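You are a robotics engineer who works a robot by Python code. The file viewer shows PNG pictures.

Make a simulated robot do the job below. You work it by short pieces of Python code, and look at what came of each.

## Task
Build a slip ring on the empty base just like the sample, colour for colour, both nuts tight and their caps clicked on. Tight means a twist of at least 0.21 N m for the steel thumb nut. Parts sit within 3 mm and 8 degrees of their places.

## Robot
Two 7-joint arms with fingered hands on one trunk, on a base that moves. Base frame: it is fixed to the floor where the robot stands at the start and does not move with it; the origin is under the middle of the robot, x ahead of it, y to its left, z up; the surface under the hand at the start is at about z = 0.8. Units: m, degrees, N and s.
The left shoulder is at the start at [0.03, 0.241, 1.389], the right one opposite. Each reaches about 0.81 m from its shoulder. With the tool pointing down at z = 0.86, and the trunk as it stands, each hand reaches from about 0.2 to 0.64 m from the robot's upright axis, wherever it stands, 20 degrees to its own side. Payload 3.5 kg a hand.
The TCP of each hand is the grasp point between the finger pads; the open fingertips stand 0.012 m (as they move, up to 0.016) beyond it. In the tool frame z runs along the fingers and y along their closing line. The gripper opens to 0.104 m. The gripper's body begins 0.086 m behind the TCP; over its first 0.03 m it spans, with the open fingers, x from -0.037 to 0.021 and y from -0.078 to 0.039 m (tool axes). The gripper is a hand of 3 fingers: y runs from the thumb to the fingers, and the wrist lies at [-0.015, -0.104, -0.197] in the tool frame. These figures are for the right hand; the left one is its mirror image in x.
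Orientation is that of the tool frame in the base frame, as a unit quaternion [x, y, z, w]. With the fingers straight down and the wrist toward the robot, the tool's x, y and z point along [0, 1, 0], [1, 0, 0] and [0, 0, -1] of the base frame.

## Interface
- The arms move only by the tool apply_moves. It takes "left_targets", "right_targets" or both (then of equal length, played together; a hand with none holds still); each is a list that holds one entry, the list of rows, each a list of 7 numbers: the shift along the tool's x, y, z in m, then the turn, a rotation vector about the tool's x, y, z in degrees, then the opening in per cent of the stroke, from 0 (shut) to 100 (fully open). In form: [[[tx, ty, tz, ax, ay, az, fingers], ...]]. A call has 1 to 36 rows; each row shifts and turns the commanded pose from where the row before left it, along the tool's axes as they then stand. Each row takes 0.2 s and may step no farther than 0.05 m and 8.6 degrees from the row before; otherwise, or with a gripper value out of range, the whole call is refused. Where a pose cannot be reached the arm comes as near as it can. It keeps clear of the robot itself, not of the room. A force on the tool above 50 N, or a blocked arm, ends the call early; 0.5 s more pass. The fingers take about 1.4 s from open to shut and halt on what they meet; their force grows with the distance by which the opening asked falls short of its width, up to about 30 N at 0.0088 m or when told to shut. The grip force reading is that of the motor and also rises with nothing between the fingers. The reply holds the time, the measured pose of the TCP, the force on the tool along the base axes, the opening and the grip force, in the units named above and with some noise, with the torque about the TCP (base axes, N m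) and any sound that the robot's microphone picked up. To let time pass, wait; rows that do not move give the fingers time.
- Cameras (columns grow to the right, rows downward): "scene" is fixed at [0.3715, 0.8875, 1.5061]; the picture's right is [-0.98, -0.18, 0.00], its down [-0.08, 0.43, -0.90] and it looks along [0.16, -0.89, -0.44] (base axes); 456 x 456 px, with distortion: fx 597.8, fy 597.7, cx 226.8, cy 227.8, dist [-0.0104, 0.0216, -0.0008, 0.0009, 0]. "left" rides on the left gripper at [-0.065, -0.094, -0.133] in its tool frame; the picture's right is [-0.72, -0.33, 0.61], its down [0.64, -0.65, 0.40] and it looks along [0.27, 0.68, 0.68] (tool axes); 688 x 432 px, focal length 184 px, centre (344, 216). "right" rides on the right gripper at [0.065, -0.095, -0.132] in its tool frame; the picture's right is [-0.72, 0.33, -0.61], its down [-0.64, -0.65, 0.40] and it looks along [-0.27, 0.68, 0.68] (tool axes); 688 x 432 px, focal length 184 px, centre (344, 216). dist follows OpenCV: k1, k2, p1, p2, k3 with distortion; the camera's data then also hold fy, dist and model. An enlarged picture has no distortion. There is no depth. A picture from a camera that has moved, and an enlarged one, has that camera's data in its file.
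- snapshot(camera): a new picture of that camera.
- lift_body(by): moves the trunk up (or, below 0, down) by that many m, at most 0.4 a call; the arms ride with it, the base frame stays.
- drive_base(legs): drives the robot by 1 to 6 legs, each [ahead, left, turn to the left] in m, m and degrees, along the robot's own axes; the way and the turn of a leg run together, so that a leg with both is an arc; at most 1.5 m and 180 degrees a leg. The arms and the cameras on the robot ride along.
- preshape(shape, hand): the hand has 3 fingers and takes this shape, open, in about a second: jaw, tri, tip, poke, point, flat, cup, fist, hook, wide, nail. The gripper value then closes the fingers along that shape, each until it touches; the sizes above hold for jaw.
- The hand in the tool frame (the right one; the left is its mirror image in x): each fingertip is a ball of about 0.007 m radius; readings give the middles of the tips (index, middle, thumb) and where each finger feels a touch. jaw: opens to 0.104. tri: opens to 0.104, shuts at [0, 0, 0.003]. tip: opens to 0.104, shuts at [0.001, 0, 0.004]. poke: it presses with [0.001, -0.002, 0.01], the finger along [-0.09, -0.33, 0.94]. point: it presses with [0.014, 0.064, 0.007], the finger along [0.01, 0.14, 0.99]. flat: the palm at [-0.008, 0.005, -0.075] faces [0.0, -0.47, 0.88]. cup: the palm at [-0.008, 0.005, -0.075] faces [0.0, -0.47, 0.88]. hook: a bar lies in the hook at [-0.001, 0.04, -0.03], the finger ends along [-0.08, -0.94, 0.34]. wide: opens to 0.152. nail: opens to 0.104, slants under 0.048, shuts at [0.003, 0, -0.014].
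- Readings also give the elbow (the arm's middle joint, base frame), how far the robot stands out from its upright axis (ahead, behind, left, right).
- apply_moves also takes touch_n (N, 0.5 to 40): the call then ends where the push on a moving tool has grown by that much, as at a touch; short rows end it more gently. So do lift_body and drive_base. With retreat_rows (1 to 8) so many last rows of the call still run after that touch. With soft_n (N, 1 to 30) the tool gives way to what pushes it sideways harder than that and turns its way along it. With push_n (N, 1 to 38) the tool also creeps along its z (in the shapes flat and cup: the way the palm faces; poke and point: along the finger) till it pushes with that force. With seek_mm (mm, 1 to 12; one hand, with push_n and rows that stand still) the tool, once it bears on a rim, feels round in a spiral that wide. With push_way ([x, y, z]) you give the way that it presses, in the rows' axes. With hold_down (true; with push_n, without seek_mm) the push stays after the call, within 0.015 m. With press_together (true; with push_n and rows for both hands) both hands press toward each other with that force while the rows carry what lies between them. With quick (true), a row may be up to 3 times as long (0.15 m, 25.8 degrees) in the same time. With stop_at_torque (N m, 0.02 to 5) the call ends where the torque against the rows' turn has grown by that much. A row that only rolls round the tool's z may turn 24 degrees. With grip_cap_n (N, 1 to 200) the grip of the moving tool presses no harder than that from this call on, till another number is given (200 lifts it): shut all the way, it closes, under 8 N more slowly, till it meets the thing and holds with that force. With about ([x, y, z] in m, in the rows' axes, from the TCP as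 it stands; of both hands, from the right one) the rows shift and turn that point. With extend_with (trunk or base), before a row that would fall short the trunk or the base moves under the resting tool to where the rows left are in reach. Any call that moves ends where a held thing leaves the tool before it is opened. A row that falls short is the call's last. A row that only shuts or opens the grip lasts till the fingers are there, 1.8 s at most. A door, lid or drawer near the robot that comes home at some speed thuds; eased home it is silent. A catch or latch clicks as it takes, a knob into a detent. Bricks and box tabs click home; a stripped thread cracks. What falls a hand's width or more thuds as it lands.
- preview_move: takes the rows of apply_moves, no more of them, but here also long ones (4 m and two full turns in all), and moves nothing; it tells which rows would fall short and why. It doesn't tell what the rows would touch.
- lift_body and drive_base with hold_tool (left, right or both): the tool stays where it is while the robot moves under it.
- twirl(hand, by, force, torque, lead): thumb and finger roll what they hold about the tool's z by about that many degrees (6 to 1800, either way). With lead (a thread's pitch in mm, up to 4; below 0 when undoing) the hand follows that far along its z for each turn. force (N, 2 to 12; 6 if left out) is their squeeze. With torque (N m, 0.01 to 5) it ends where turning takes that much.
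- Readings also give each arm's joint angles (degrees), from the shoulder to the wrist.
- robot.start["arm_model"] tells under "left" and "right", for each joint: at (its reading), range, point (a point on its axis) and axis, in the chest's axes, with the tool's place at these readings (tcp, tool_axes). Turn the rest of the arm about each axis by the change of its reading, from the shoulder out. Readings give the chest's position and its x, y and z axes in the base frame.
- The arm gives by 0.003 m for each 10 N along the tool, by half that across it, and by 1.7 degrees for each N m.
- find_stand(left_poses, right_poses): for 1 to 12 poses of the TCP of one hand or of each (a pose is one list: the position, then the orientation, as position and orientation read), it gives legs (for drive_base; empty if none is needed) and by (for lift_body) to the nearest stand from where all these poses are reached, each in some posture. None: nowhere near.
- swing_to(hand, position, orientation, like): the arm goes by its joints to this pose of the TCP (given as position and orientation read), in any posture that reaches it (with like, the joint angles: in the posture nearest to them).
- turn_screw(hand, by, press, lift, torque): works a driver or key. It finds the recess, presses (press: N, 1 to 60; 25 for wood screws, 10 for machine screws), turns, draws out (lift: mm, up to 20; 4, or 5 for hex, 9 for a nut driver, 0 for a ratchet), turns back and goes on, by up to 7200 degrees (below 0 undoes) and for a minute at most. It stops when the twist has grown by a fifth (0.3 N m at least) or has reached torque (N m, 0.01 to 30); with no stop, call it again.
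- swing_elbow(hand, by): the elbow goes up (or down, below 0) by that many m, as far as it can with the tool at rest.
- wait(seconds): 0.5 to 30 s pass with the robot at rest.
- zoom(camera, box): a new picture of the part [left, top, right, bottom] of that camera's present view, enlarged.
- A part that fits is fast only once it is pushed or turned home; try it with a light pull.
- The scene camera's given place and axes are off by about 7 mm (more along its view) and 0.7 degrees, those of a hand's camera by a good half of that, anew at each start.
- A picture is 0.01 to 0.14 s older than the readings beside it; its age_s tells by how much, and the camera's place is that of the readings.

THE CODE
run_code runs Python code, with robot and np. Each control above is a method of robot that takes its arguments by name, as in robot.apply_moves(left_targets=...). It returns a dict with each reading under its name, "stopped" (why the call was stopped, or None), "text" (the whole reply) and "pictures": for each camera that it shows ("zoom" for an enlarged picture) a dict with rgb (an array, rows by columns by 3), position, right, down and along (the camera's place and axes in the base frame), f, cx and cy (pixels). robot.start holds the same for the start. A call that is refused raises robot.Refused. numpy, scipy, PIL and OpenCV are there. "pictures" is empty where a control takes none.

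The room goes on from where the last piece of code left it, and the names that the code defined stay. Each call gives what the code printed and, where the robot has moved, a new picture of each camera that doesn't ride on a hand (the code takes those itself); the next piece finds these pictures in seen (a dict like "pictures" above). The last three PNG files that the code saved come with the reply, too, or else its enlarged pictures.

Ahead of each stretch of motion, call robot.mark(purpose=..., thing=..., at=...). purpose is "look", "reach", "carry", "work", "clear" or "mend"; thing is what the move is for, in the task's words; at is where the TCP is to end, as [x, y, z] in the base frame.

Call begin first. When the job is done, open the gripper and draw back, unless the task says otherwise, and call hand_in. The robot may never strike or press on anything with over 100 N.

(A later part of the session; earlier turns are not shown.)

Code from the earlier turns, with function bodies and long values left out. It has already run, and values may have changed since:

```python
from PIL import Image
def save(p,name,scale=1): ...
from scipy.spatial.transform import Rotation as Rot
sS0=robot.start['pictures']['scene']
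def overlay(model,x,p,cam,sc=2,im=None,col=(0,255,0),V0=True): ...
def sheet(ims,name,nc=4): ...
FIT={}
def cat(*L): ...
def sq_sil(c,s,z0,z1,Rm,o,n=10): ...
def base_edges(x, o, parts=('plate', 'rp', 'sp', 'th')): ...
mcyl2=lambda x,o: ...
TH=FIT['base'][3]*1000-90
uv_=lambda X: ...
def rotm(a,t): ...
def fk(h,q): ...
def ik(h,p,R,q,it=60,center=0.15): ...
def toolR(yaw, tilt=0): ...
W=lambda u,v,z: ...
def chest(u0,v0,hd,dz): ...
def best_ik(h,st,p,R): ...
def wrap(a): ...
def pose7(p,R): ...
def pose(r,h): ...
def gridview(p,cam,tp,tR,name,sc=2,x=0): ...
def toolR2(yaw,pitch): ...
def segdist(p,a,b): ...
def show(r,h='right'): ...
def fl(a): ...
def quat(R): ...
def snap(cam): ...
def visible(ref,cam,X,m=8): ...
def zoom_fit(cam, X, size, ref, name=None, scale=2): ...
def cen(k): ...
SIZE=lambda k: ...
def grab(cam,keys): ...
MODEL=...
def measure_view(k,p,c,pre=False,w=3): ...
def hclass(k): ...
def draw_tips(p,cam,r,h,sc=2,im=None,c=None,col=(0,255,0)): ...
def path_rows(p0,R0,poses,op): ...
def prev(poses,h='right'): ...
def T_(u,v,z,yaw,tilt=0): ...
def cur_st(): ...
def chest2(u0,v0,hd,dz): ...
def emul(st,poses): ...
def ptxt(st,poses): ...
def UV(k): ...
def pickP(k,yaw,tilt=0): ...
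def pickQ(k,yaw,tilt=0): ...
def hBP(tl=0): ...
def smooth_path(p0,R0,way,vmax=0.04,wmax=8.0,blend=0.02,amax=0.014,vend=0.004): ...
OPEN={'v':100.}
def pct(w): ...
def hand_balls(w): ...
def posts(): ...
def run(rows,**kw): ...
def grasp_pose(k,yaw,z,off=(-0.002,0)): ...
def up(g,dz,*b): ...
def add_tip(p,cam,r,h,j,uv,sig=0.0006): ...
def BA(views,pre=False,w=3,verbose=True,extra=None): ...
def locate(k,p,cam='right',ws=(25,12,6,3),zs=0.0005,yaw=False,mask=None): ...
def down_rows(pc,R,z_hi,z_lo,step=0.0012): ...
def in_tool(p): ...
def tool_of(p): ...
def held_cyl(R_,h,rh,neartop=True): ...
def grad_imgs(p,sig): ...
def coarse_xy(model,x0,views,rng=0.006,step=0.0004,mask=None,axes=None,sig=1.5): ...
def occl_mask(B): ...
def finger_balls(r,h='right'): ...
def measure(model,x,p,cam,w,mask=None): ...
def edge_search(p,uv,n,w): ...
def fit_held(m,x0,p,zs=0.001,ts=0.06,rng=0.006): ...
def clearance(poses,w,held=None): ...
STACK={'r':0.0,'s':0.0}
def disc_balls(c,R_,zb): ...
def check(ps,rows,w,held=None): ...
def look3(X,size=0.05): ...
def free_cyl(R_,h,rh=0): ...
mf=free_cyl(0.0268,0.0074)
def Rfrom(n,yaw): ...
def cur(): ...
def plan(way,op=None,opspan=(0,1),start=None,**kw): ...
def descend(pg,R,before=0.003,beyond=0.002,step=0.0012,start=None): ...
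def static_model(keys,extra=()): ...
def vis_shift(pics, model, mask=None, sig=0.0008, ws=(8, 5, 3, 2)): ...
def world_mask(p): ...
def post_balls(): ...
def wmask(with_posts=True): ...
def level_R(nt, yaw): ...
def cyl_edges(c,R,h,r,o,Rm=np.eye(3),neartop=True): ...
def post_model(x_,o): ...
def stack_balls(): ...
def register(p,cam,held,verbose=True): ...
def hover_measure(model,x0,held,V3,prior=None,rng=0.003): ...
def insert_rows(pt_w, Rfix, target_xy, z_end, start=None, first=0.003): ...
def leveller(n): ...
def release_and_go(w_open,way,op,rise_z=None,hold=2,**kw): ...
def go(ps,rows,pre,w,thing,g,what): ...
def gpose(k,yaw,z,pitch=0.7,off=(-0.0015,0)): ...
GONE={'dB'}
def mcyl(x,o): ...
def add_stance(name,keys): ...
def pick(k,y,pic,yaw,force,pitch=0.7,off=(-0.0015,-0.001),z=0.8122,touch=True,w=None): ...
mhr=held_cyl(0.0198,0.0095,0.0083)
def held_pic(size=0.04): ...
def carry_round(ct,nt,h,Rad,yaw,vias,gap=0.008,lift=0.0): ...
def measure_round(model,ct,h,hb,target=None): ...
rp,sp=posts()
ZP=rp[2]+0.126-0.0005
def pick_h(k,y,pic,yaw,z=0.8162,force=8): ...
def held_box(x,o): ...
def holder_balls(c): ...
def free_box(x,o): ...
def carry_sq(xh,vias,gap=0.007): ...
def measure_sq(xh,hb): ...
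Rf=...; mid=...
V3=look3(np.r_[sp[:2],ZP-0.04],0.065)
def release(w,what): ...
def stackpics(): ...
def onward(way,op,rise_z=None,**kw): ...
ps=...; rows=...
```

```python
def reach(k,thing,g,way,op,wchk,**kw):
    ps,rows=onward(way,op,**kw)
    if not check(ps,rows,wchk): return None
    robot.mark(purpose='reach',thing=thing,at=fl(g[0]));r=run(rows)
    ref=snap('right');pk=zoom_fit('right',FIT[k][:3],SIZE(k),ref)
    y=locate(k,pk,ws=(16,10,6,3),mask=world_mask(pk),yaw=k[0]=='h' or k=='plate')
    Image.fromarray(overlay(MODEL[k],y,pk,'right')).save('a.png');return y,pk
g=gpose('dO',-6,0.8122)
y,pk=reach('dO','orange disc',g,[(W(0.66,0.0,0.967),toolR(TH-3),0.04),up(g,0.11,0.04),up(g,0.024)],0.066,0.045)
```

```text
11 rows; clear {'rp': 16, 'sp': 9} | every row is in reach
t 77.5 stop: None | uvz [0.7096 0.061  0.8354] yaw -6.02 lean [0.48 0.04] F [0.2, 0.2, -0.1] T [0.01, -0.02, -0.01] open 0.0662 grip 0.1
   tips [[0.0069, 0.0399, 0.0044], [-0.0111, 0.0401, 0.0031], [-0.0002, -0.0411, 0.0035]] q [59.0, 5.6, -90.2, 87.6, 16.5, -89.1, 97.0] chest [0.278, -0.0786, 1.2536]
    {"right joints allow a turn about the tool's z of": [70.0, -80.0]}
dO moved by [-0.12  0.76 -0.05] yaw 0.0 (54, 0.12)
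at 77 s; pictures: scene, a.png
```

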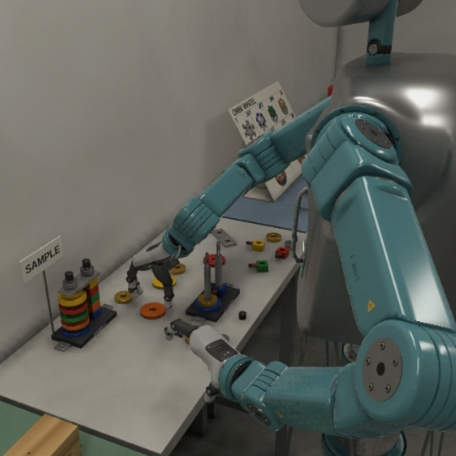

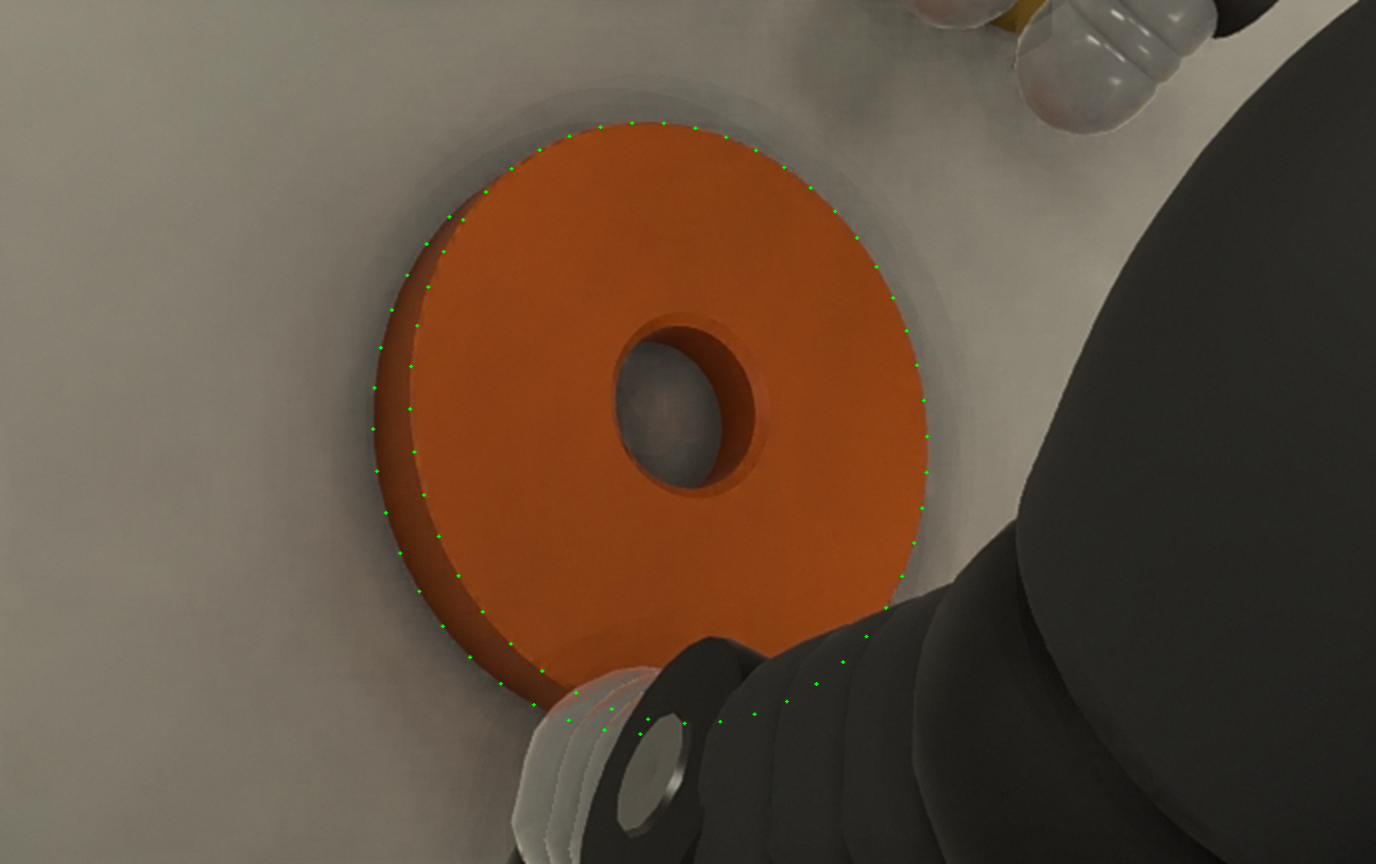

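```python
def pick(k,y,pic,yaw,force,pitch=0.7,off=(-0.0015,-0.001),z=0.8122,touch=True,w=None,push=None):
    R=toolR2(TH+yaw,pitch);p=y[:3].copy();p[2]=z;p=p-R@np.array([off[0],off[1],0])
    st=tool_of(pic);c=cur()[0];st=(np.r_[st[0][:2],c[2]],st[1])
    ps,rows=descend(p,R,0.002,0.0032 if touch else 0.0001,start=st)
    if not check(ps,rows,w or OPEN['v']*0.00104): return None
    r=run(rows,touch_n=1.8) if touch else run(rows)
    if touch and cur()[0][2]>z+0.004: print('stopped high');return None
    kw={'push_n':push} if push else {}
    return run([[0,0,0,0,0,0,0]]*3,grip_cap_n=force,**kw)
r=pick('dO',y,pk,-6,3,pitch=1.0,off=(-0.001,-0.002),push=2)
V3=look3(y[:3],0.045)
for (p,c),n in zip(V3,'abc'): save(p,n+'.png',2)
```

```text
9 rows; clear {'rp': 18} | every row is in reach
t 79.9 stop: stopped in row 9 (right hand): the force on the tool changed by as much as was asked; the commanded pose now lies on the row's line, as far along as the tool got | uvz [0.7091 0.0615 0.8114] yaw -6.43 lean [ 0.76 -0.35] F [-0.7, 0.2, 0.0] T [-0.03, 0.03, 0.0] open 0.0665 grip 0.1
   tips [[0.0069, 0.0399, 0.0044], [-0.0111, 0.0401, 0.0031], [-0.0002, -0.0411, 0.0035]] q [56.9, 4.3, -91.2, 83.3, 14.4, -86.5, 97.7] chest [0.2779, -0.0786, 1.2536]
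    {'right_touch': [None, None, [0.0041, -0.046, 0.0122]], "right joints allow a turn about the tool's z of": [60.0, -80.0], 'stopped in row 9 (right hand)': "the force on the tool changed by as much as was asked; the commanded pose now lies on the row's line, as far along as the tool got"}
t 81.6 stop: None | uvz [0.7078 0.0618 0.8118] yaw -6.43 lean [ 0.75 -0.19] F [-0.7, 0.3, 2.5] T [0.02, 0.08, 0.04] open 0.0473 grip 3.0
   tips [[0.0058, 0.031, 0.004], [-0.0111, 0.0298, 0.0045], [-0.0005, -0.033, 0.003]] q [56.9, 4.1, -91.1, 83.2, 14.4, -86.5, 97.7] chest [0.2778, -0.0786, 1.2536]
    {'left_mean force': [0.07, 0.24, -0.1], 'right_mean force': [-0.6, 0.12, 2.09], 'right_touch': [[0.0035, 0.0251, 0.005], [-0.0108, 0.0245, 0.0052], [-0.0002, -0.0313, 0.0072]], "right joints allow a turn about the tool's z of": [60.0, -80.0]}
at 82 s; pictures: scene, a.png, b.png, c.png
```

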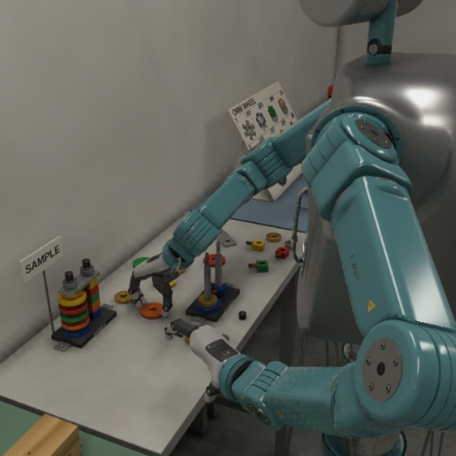

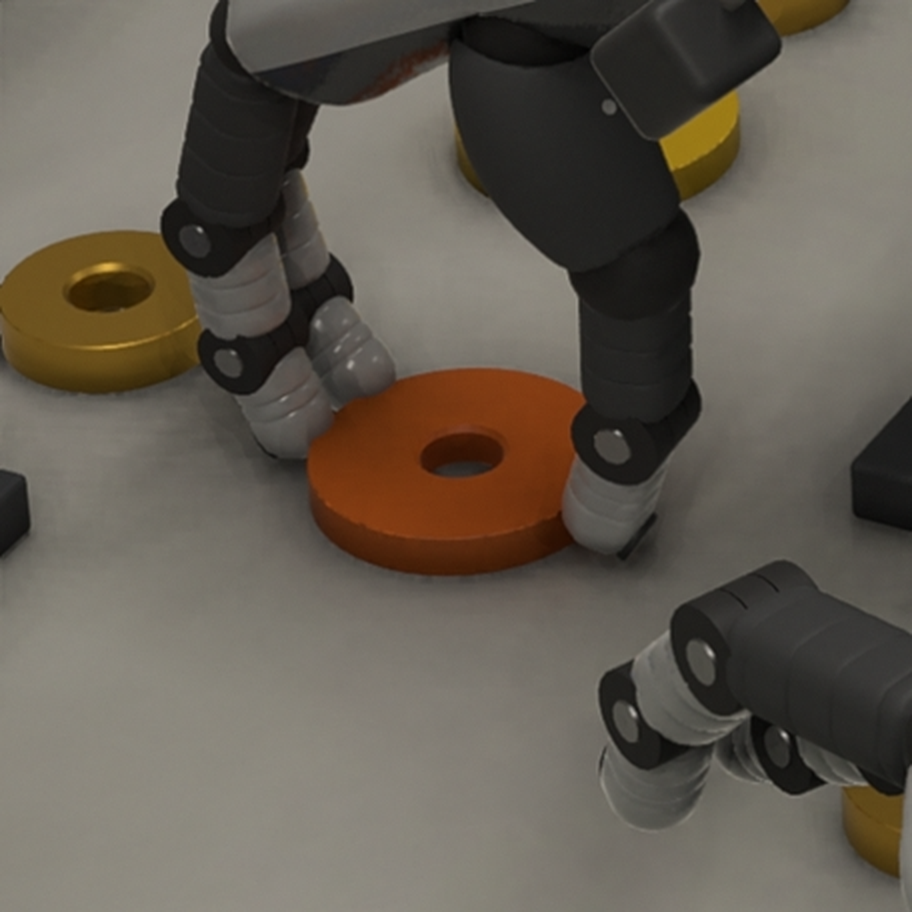

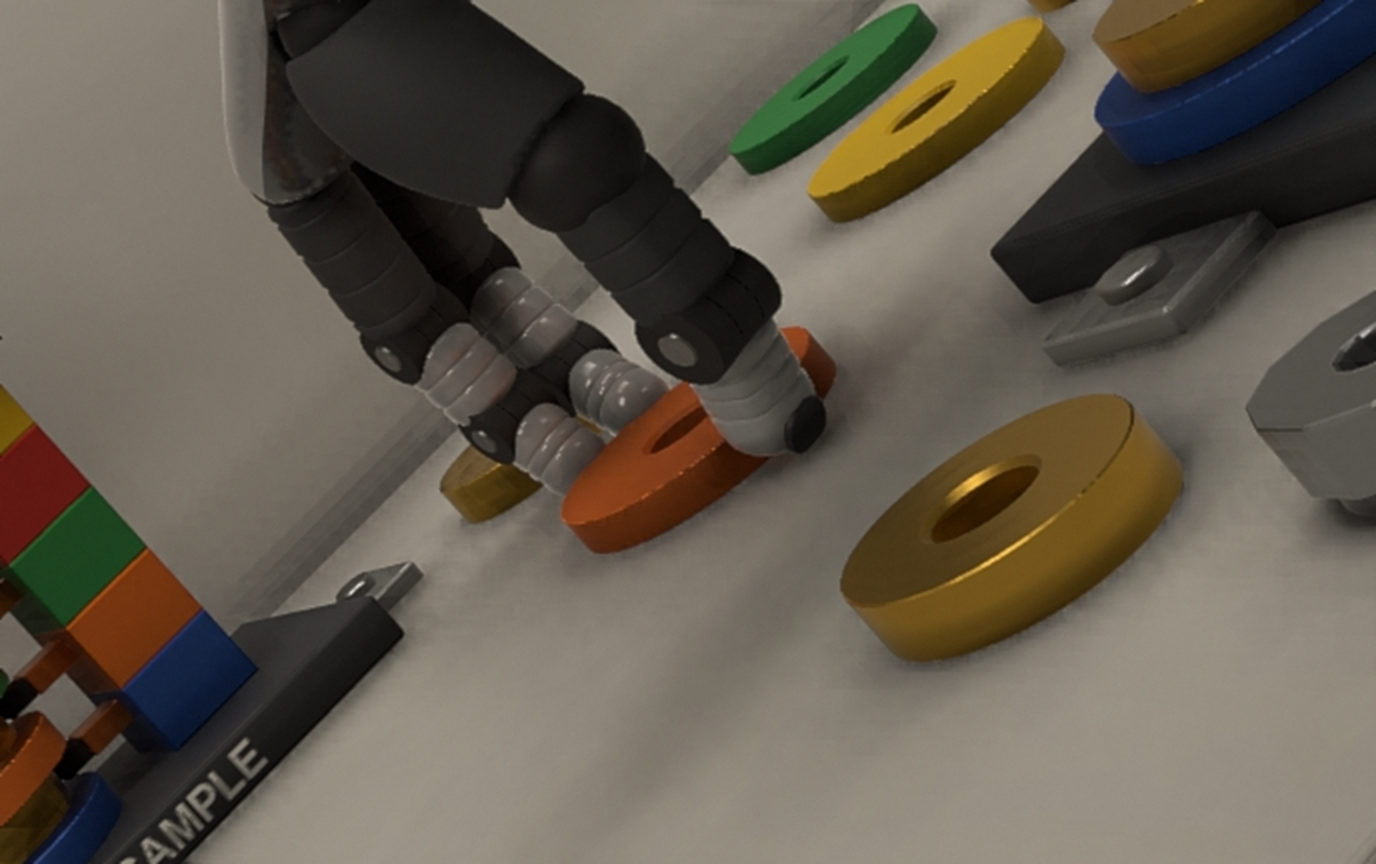

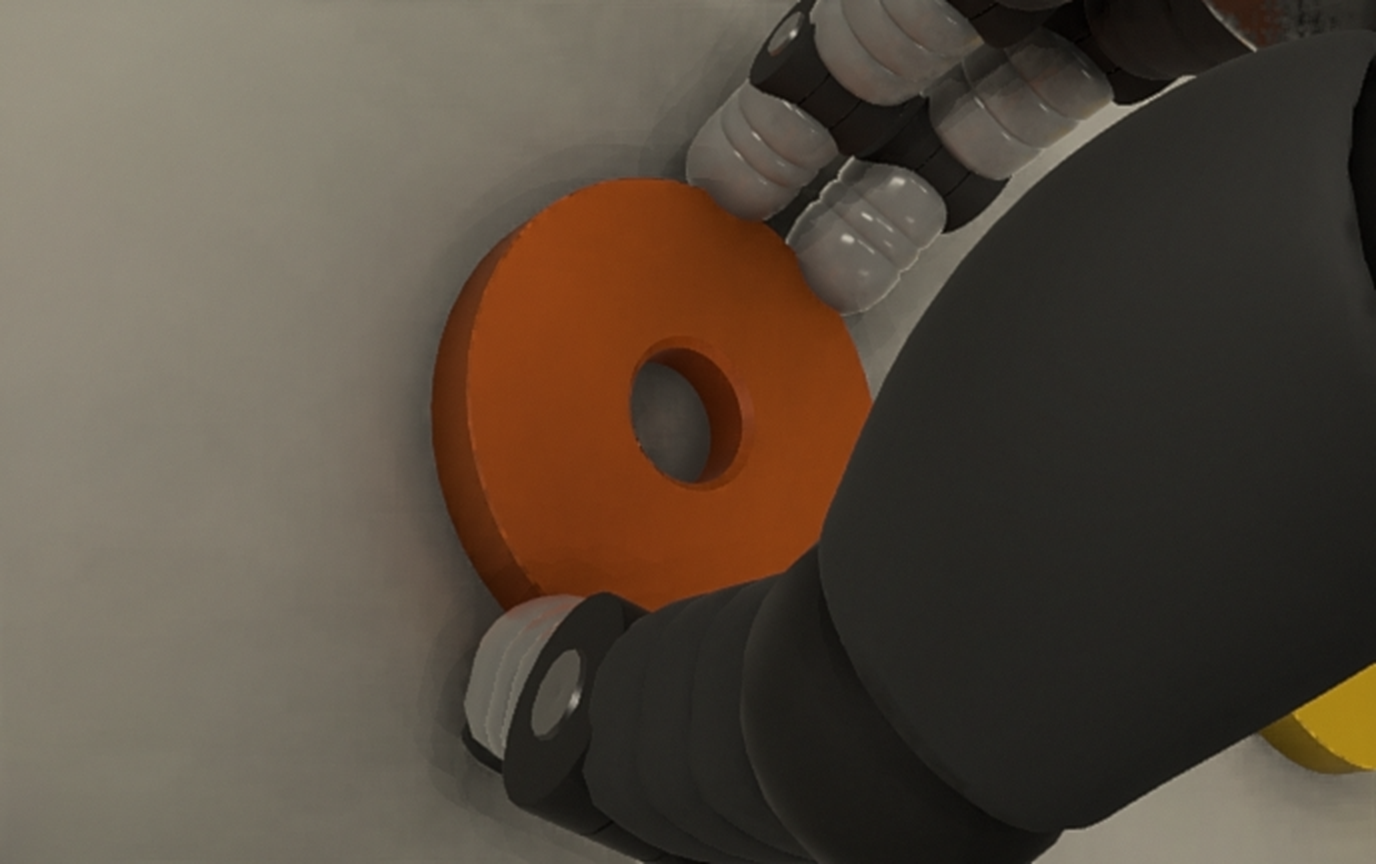

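```python
mhd=held_cyl(0.0268,0.0074,0.0)
pH0=held_pic();x0h=fit_held(mhd,[-0.001,-0.002,0.0042,0.017,0],pH0,zs=0.0003,ts=0.01)
robot.mark(purpose='carry',thing='orange disc',at=fl(rp+[0,0,0.065]))
tp,tR=cur();ps,rows=plan([(tp+[0,0,0.012],tR)],vmax=0.008,amax=0.004,vend=0.002)
r=run(rows);t1=r['time_s']
pH1=held_pic();x1h=fit_held(mhd,x0h,pH1,zs=0.001,ts=0.05)
sheet([overlay(mhd,x0h,in_tool(pH0),'right')[80:760,340:1000],overlay(mhd,x0h,in_tool(pH1),'right')[80:760,340:1000]],'a.png',2)
zoom_fit('scene',y[:3],0.045,sS0,'b.png');zoom_fit('left',y[:3],0.045,snap('left'),'c.png')
```

```text
in hand [-2.08  0.26  5.07] [0.55 0.09] (38, 0.09)
t 82.6 stop: None | uvz [0.7081 0.0614 0.8235] yaw -6.43 lean [ 0.83 -0.26] F [-0.4, -0.9, -0.1] T [0.0, -0.01, 0.02] open 0.0469 grip 3.4
   tips [[0.0058, 0.031, 0.004], [-0.0111, 0.0298, 0.0045], [-0.0005, -0.033, 0.003]] q [57.5, 4.5, -90.4, 85.2, 14.9, -88.3, 97.2] chest [0.2779, -0.0786, 1.2536]
    {'right_touch': [[0.004, 0.0251, 0.0049], [-0.0102, 0.0243, 0.0055], [-0.0022, -0.0279, 0.0042]], "right joints allow a turn about the tool's z of": [60.0, -80.0]}
in hand [-2.06  0.14  5.2 ] [0.79 1.34] (38, 0.1)
at 83 s; pictures: scene, a.png, b.png, c.png
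```

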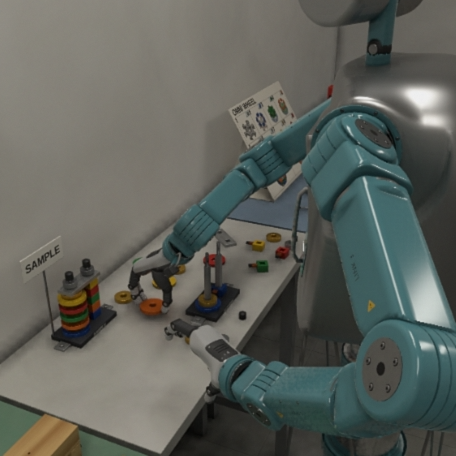

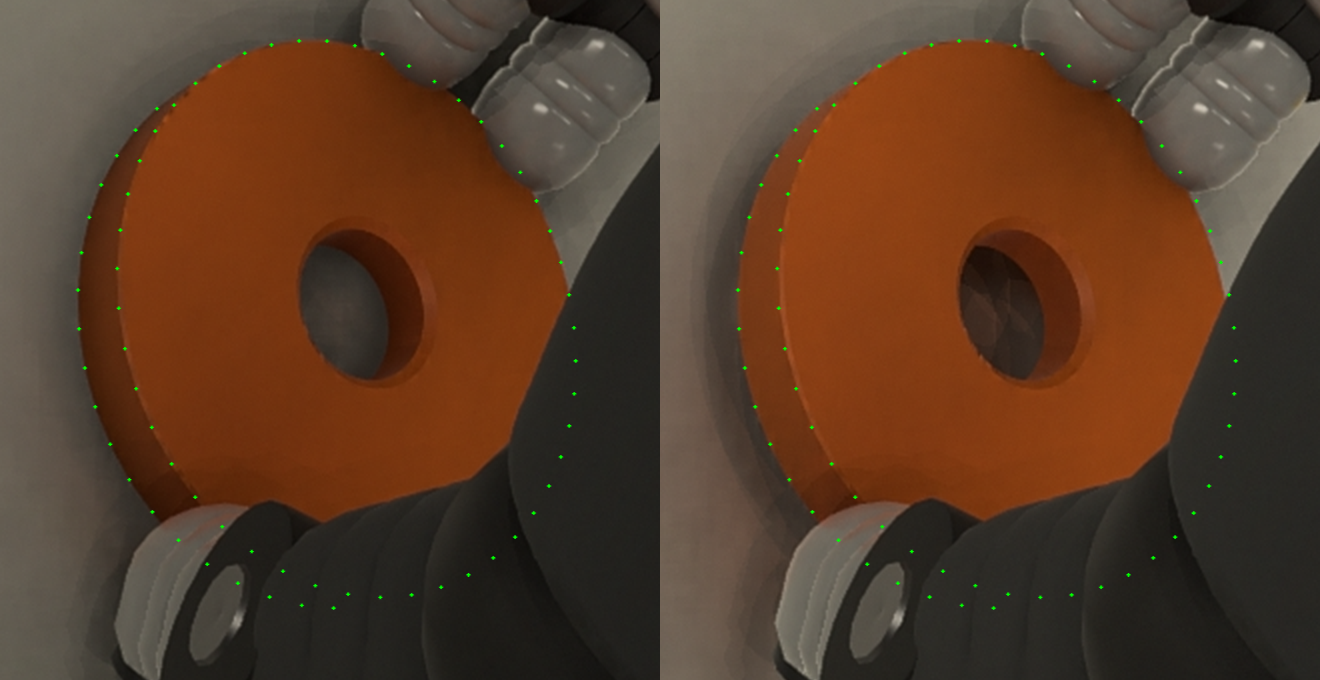

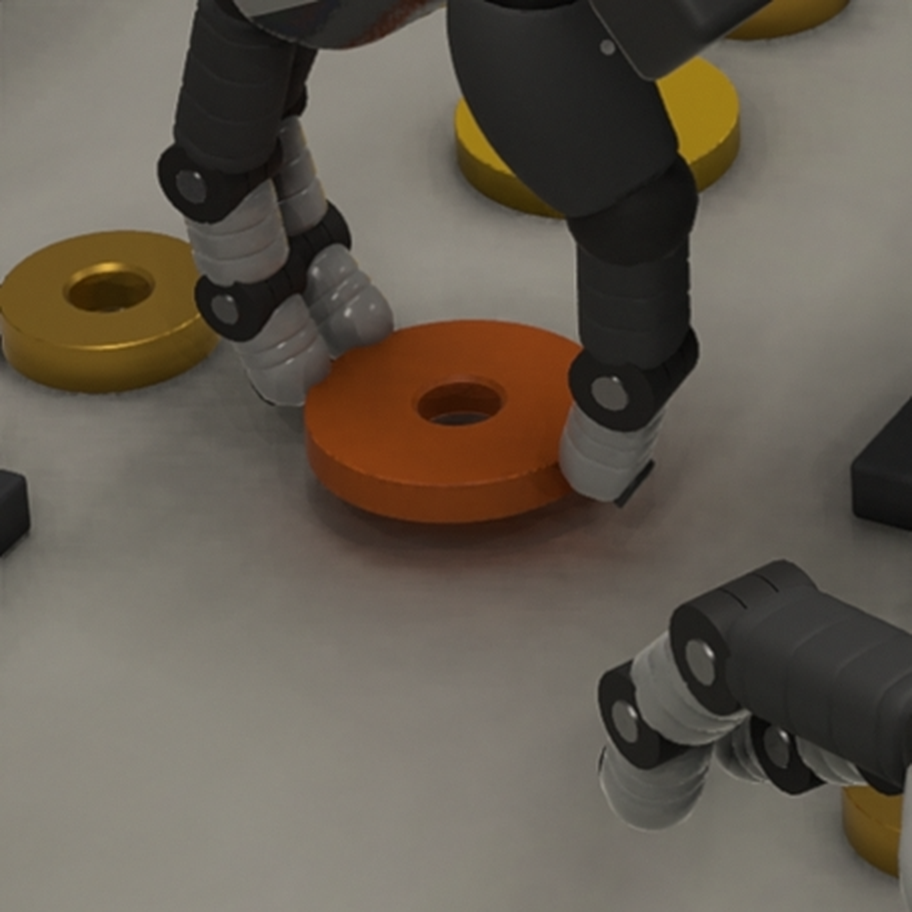

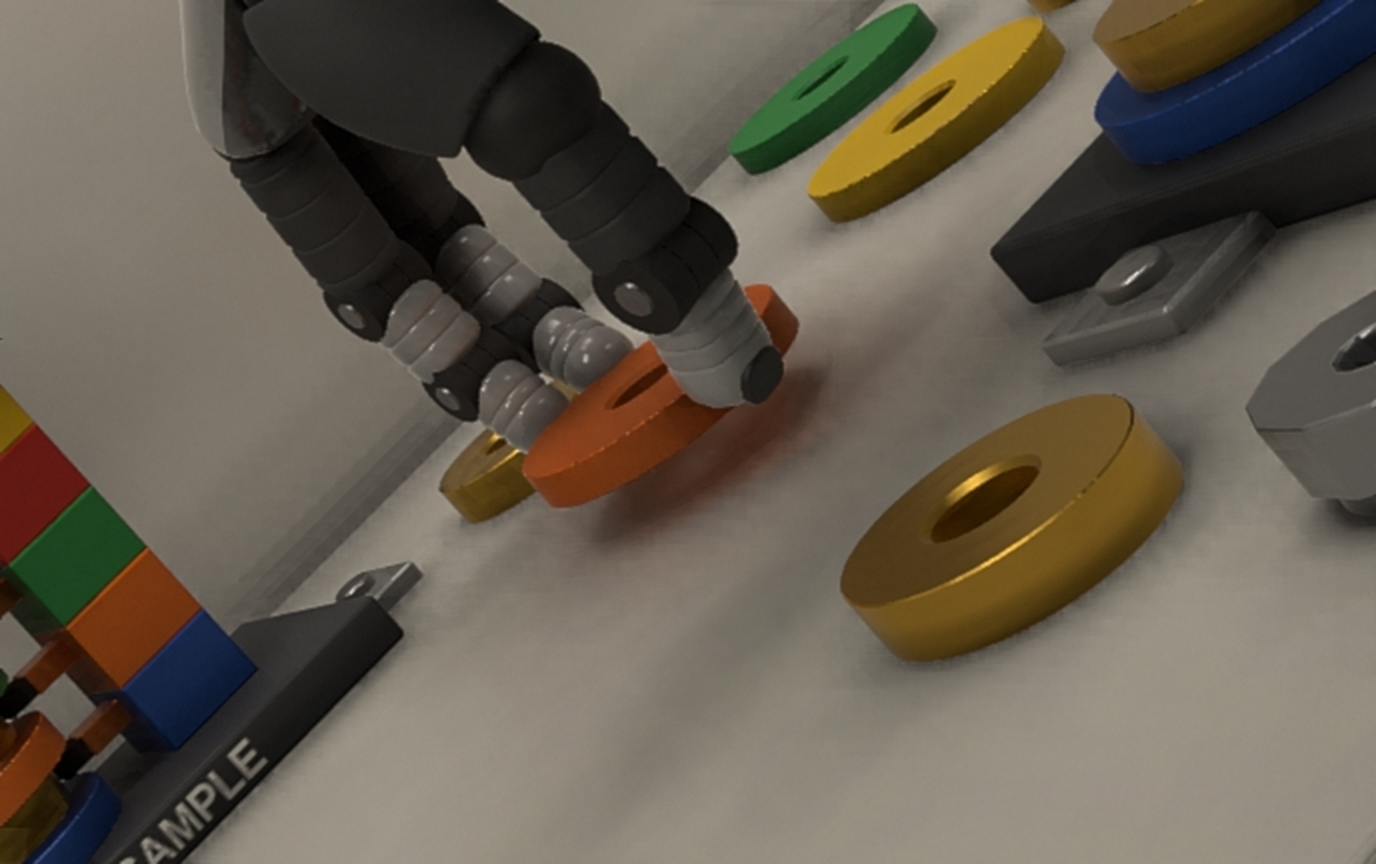

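```python
r=show(robot.wait(seconds=1.0))
pH2=held_pic();x2h=fit_held(mhd,x1h,pH2,zs=0.001,ts=0.05)
sheet([overlay(mhd,x1h,in_tool(pH1),'right')[80:760,340:1000],overlay(mhd,x1h,in_tool(pH2),'right')[80:760,340:1000]],'a.png',2)
zoom_fit('scene',y[:3],0.045,sS0,'b.png')
```

```text
t 83.6 stop: None | uvz [0.7081 0.0614 0.8233] yaw -6.43 lean [ 0.83 -0.26] F [-0.9, -0.3, -0.9] T [0.03, -0.01, -0.01] open 0.0469 grip 3.7
   tips [[0.0058, 0.031, 0.004], [-0.0111, 0.0298, 0.0045], [-0.0005, -0.033, 0.003]] q [57.5, 4.5, -90.4, 85.1, 14.9, -88.3, 97.2] chest [0.278, -0.0786, 1.2536]
    {'left_mean force': [-0.39, 0.07, 0.19], 'right_mean force': [-0.13, -0.16, -0.4], 'right_touch': [[0.0034, 0.0247, 0.005], [-0.0104, 0.0254, 0.0046], [-0.0018, -0.027, 0.0046]]}
in hand [-2.06  0.14  5.2 ] [0.76 1.4 ] (38, 0.08)
at 84 s; pictures: scene, a.png, b.png
```

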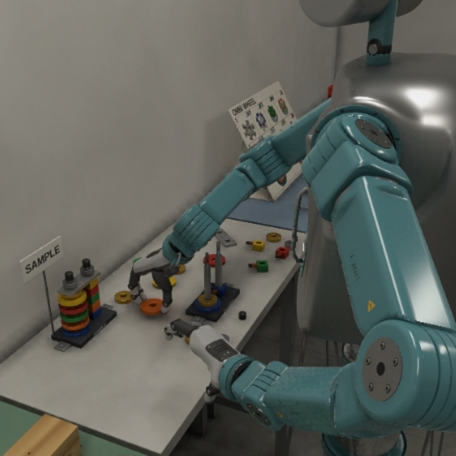

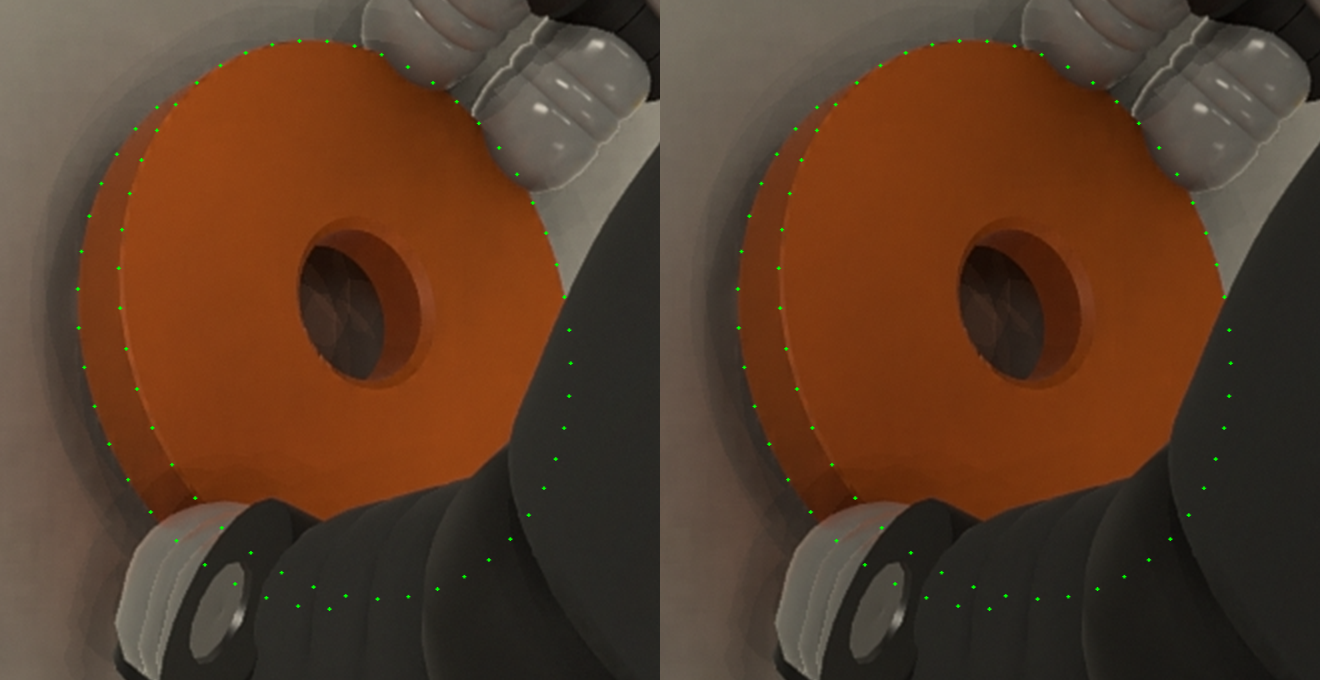

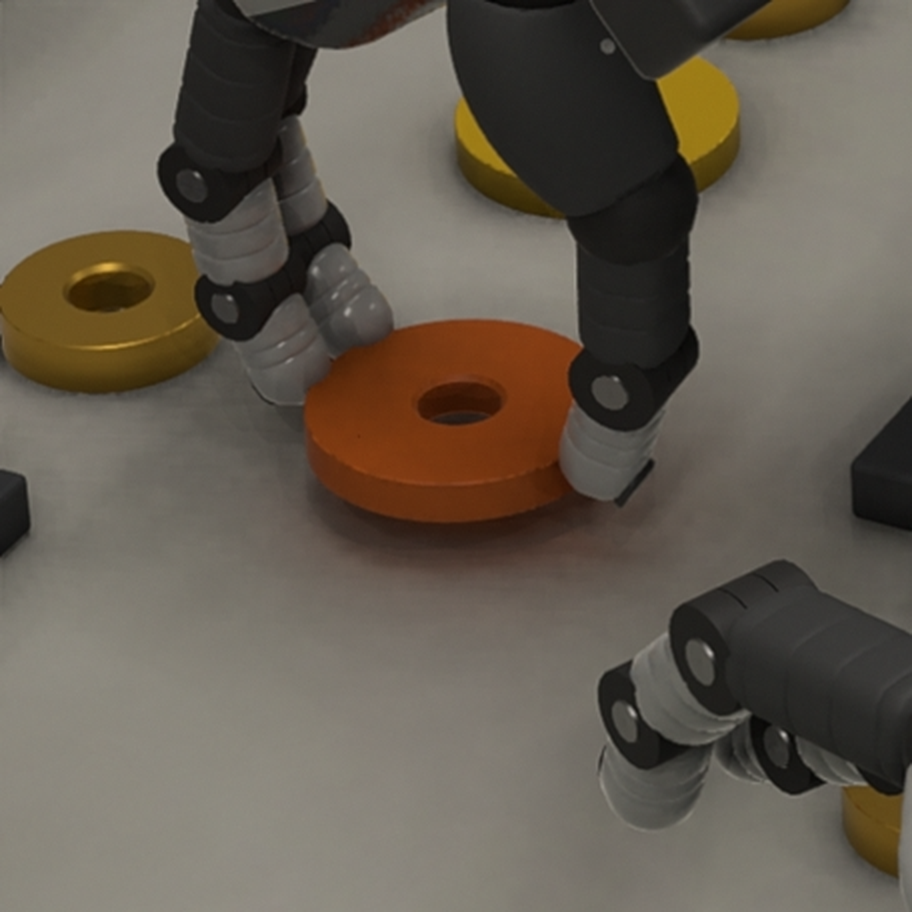

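```python
def carry_round(ct,nt,h,Rad,yaw,vias,gap=0.008,vmax=0.04,amax=0.011):
    Rp=level_R(nt,yaw);inh=ct-nt*h;hov=np.r_[rp[:2],ZP+gap]-Rp@inh
    ps,rows=plan(vias(hov,Rp)+[(hov+[0,0,0.005],Rp,0.008),(hov,Rp)],vmax=vmax,amax=amax,vend=0.002)
    hb=disc_balls(inh,Rad,inh[2])
    if not check(ps,rows,2*Rad-0.006,hb): return None
    r=run(rows);print('aim',uv_(hov))
    return r,np.vstack([hb,hb-[0,0,0.004,0]])
def nt_of(x): return Rot.from_rotvec([x[3],x[4],0]).as_matrix()@[0,0,-1.]
ct=x2h[:3].copy();tp,tR=cur()
out=carry_round(ct,nt_of(x2h),0.008,0.027,20,lambda hov,Rp:[(tp+W(-0.012,-0.005,0.10),toolR2(TH+3,0.8),0.05),(hov+W(0.05,0.03,0.012),toolR2(TH+14,0.8),0.035)],vmax=0.025,amax=0.006)
if out and not out[0]['stopped']:
    r,hb=out;mid,nw=measure_round(mf,ct,0.008,hb)
```

```text
14 rows; clear {'rp': 9, 'sp': 21} | every row is in reach
t 86.9 stop: None | uvz [0.6056 0.0057 0.9588] yaw 20.03 lean [ 0.9  -1.25] F [-1.1, 0.0, 0.3] T [-0.03, 0.01, 0.0] open 0.0471 grip 3.1
   tips [[0.0058, 0.031, 0.004], [-0.0105, 0.0297, 0.0043], [-0.0005, -0.033, 0.003]] q [66.7, 21.9, -87.7, 132.5, 26.2, -101.8, 84.4] chest [0.2771, -0.0778, 1.2547]
    {'right_touch': [[0.0044, 0.025, 0.0046], [-0.0103, 0.0257, 0.0049], [-0.0024, -0.0275, 0.005]], "right joints allow a turn about the tool's z of": [70.0, -260.0]}
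aim [0.6054 0.0059 0.9585]
 reg scene [0.06 0.04 0.46] (162, 0.23)
 reg left [ 0.45 -0.54  0.29] (155, 0.51)
 reg right [0.11 0.09 1.79] (137, 0.3)
 fit (158, 0.36)
offset uv mm [ 0.26 -0.92 12.03] tilt [ 0.46 -0.03] in tool [-0.0024 -0.0002  0.006 ]
at 87 s; pictures: scene, a.png
```

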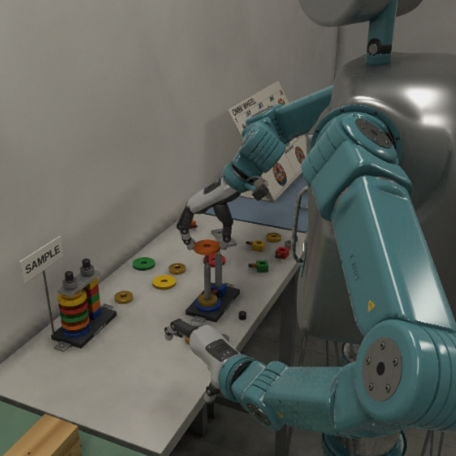

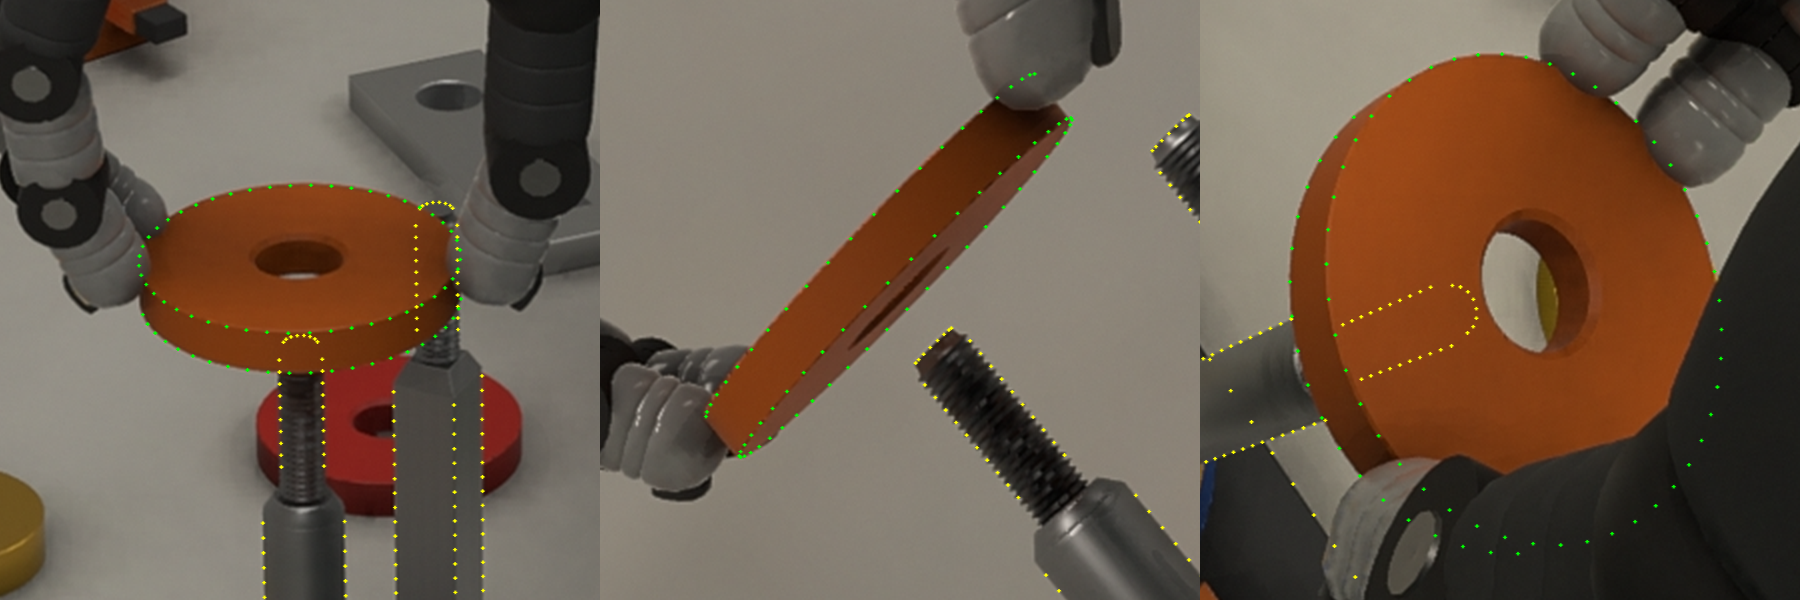

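```python
def insert_round(mid,nw,w,depth=0.064,touch=8):
    ps,rows=insert_rows(mid,leveller(nw),rp[:2],ZP-depth,first=0.005)
    if not check(ps,rows,w): return None
    return run(rows,touch_n=touch)
r=insert_round(mid,nw,0.05)
if r and not r['stopped']:
    r=release(0.062,'orange disc');STACK['r']=0.026;GONE.add('dO');stackpics()
    g=gpose('rB',20,0.8122)
    way=[(W(0.69,0.015,0.968),toolR(TH+20),0.05),up(g,0.085,0.04),up(g,0.024)]
    ps,rows=onward(way,0.052);check(ps,rows,0.06);print(clearance([g],0.052))
```

```text
19 rows; clear {'rp': 10, 'sp': 28} | every row is in reach
t 91.1 stop: None | uvz [0.604  0.0061 0.8727] yaw 20.13 lean [ 1.63 -0.85] F [-2.1, 0.3, -0.3] T [-0.01, 0.02, 0.02] open 0.0422 grip 2.5
   tips [[0.0054, 0.0279, 0.0047], [-0.0118, 0.0269, 0.0032], [0.0002, -0.0315, 0.0032]] q [59.7, 23.3, -97.8, 123.8, 12.5, -90.5, 86.8] chest [0.2768, -0.0779, 1.2545]
    {'right_touch': [None, None, [-0.0016, -0.025, 0.0038]], "right joints allow a turn about the tool's z of": [30.0, -70.0]}
t 92.1 stop: None | uvz [0.6056 0.0059 0.8717] yaw 20.13 lean [ 1.63 -0.85] F [-0.4, -0.2, 0.6] T [0.02, 0.02, -0.01] open 0.0607 grip 0.1
   tips [[0.0062, 0.0372, 0.0037], [-0.0106, 0.0381, 0.0041], [-0.0005, -0.0398, 0.0018]] q [59.7, 23.4, -97.8, 123.8, 12.5, -90.4, 86.8] chest [0.2771, -0.0778, 1.2545]
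    {'left_mean force': [-0.2, 0.2, 0.17], 'right_mean force': [-1.0, -0.04, 0.25], "right joints allow a turn about the tool's z of": [30.0, -70.0]}
12 rows; clear {'rp': 8, 'sp': 26, 'stack': 23} | every row is in reach
{}
at 92 s; pictures: scene, a.png, b.png
```

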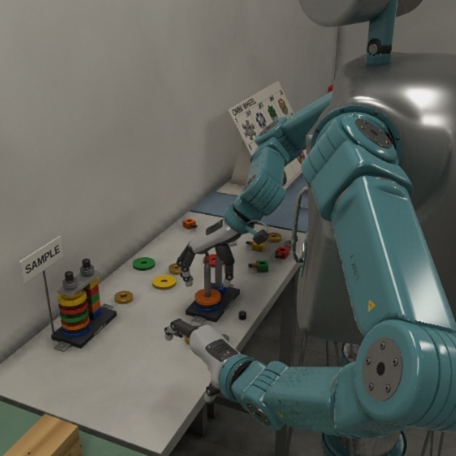

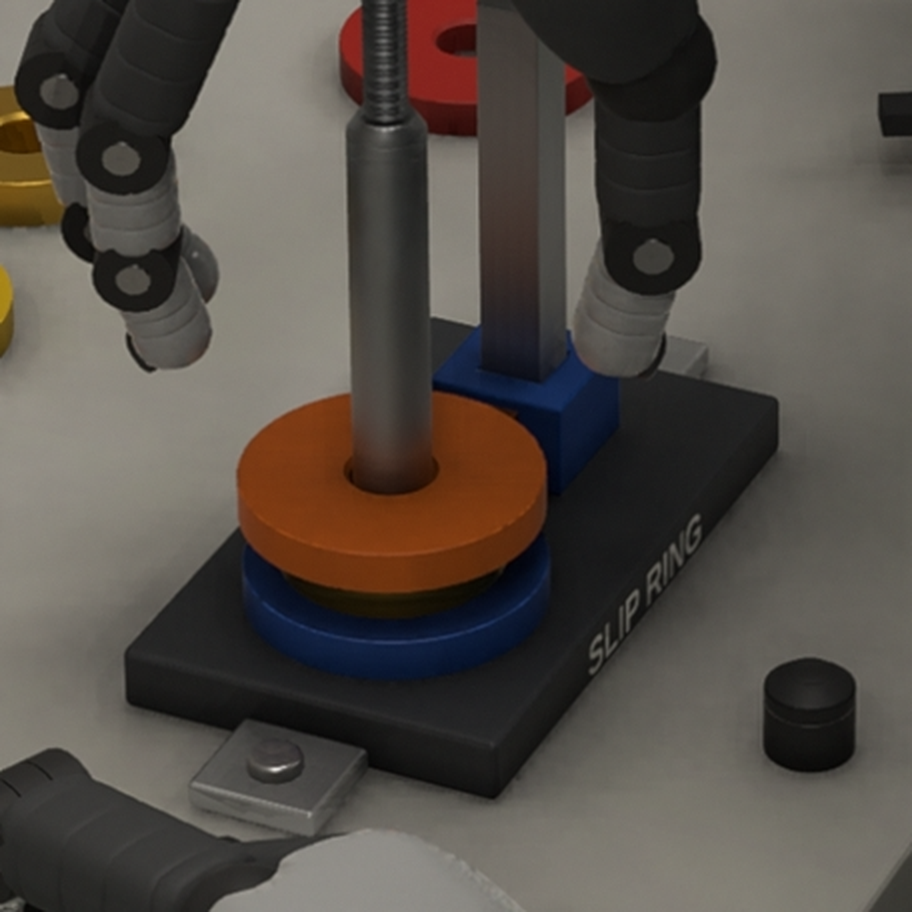

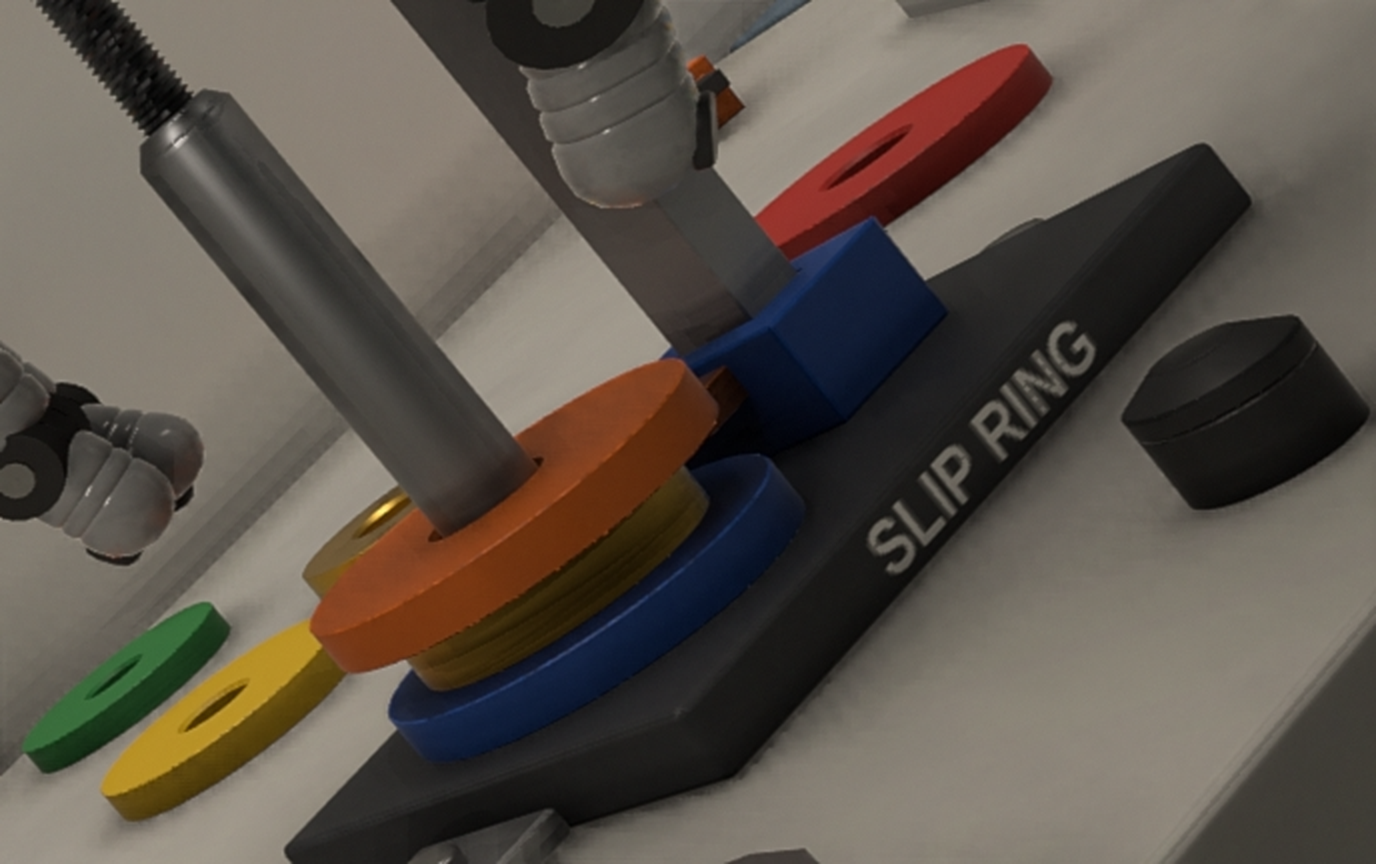

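```python
y,pk=reach('rB','brass ring',g,way,0.052,0.06)
r=pick('rB',y,pk,20,6,pitch=0.4,off=(-0.002,-0.001))
pH0=held_pic();x0h=fit_held(mhr,[-0.002,-0.002,0.0023,0.007,0],pH0,zs=0.0003,ts=0.01)
Image.fromarray(overlay(mhr,x0h,in_tool(pH0),'right')).save('a.png');zoom_fit('scene',y[:3],0.045,sS0,'b.png')
```

```text
12 rows; clear {'rp': 8, 'sp': 26, 'stack': 23} | every row is in reach
t 95.0 stop: None | uvz [0.7931 0.0411 0.8356] yaw 20.19 lean [ 0.51 -0.01] F [-0.6, 1.3, -0.8] T [0.0, 0.0, 0.0] open 0.053 grip 0.0
   tips [[0.0068, 0.0331, 0.0037], [-0.0106, 0.0338, 0.0031], [0.0001, -0.0332, 0.0035]] q [63.6, 13.2, -86.9, 77.8, 26.6, -59.2, 64.1] chest [0.2771, -0.0778, 1.2545]
    {"right joints allow a turn about the tool's z of": [80.0, -40.0]}
rB moved by [0.77 0.33 0.69] yaw 0.0 (81, 0.34)
9 rows; clear {} | every row is in reach
t 97.3 stop: stopped in row 8 (right hand): the force on the tool changed by as much as was asked; the commanded pose now lies on the row's line, as far along as the tool got | uvz [0.7924 0.0472 0.8116] yaw 19.79 lean [ 0.36 -0.06] F [-0.1, 0.1, 0.6] T [0.02, 0.01, 0.0] open 0.0528 grip 0.1
   tips [[0.0068, 0.0331, 0.0037], [-0.0106, 0.0338, 0.0031], [0.0001, -0.0332, 0.0035]] q [61.4, 10.9, -87.2, 73.1, 24.5, -56.6, 64.6] chest [0.2771, -0.0778, 1.2545]
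    {'right_touch': [None, None, [0.0034, -0.0385, 0.0118]], "right joints allow a turn about the tool's z of": [70.0, -40.0], 'stopped in row 8 (right hand)': "the force on the tool changed by as much as was asked; the commanded pose now lies on the row's line, as far along as the tool got"}
t 99.0 stop: None | uvz [0.7925 0.0472 0.8116] yaw 19.79 lean [ 0.51 -0.01] F [-1.4, -0.8, 0.4] T [0.01, -0.02, 0.02] open 0.0326 grip 5.9
   tips [[0.0064, 0.0208, 0.0043], [-0.0104, 0.0228, 0.0036], [-0.0003, -0.0256, 0.0033]] q [61.4, 10.9, -87.2, 73.1, 24.4, -56.6, 64.7] chest [0.2771, -0.0778, 1.2545]
    {'left_mean force': [-0.12, 0.21, -0.02], 'right_mean force': [-0.05, 0.03, 0.46], 'right_touch': [[0.003, 0.0162, 0.0037], [-0.0098, 0.0169, 0.0038], [-0.001, -0.0203, 0.0028]], "right joints allow a turn about the tool's z of": [70.0, -40.0]}
in hand [-3.49 -1.85  0.81] [2.07 1.2 ] (48, 0.26)
at 99 s; pictures: scene, a.png, b.png
```

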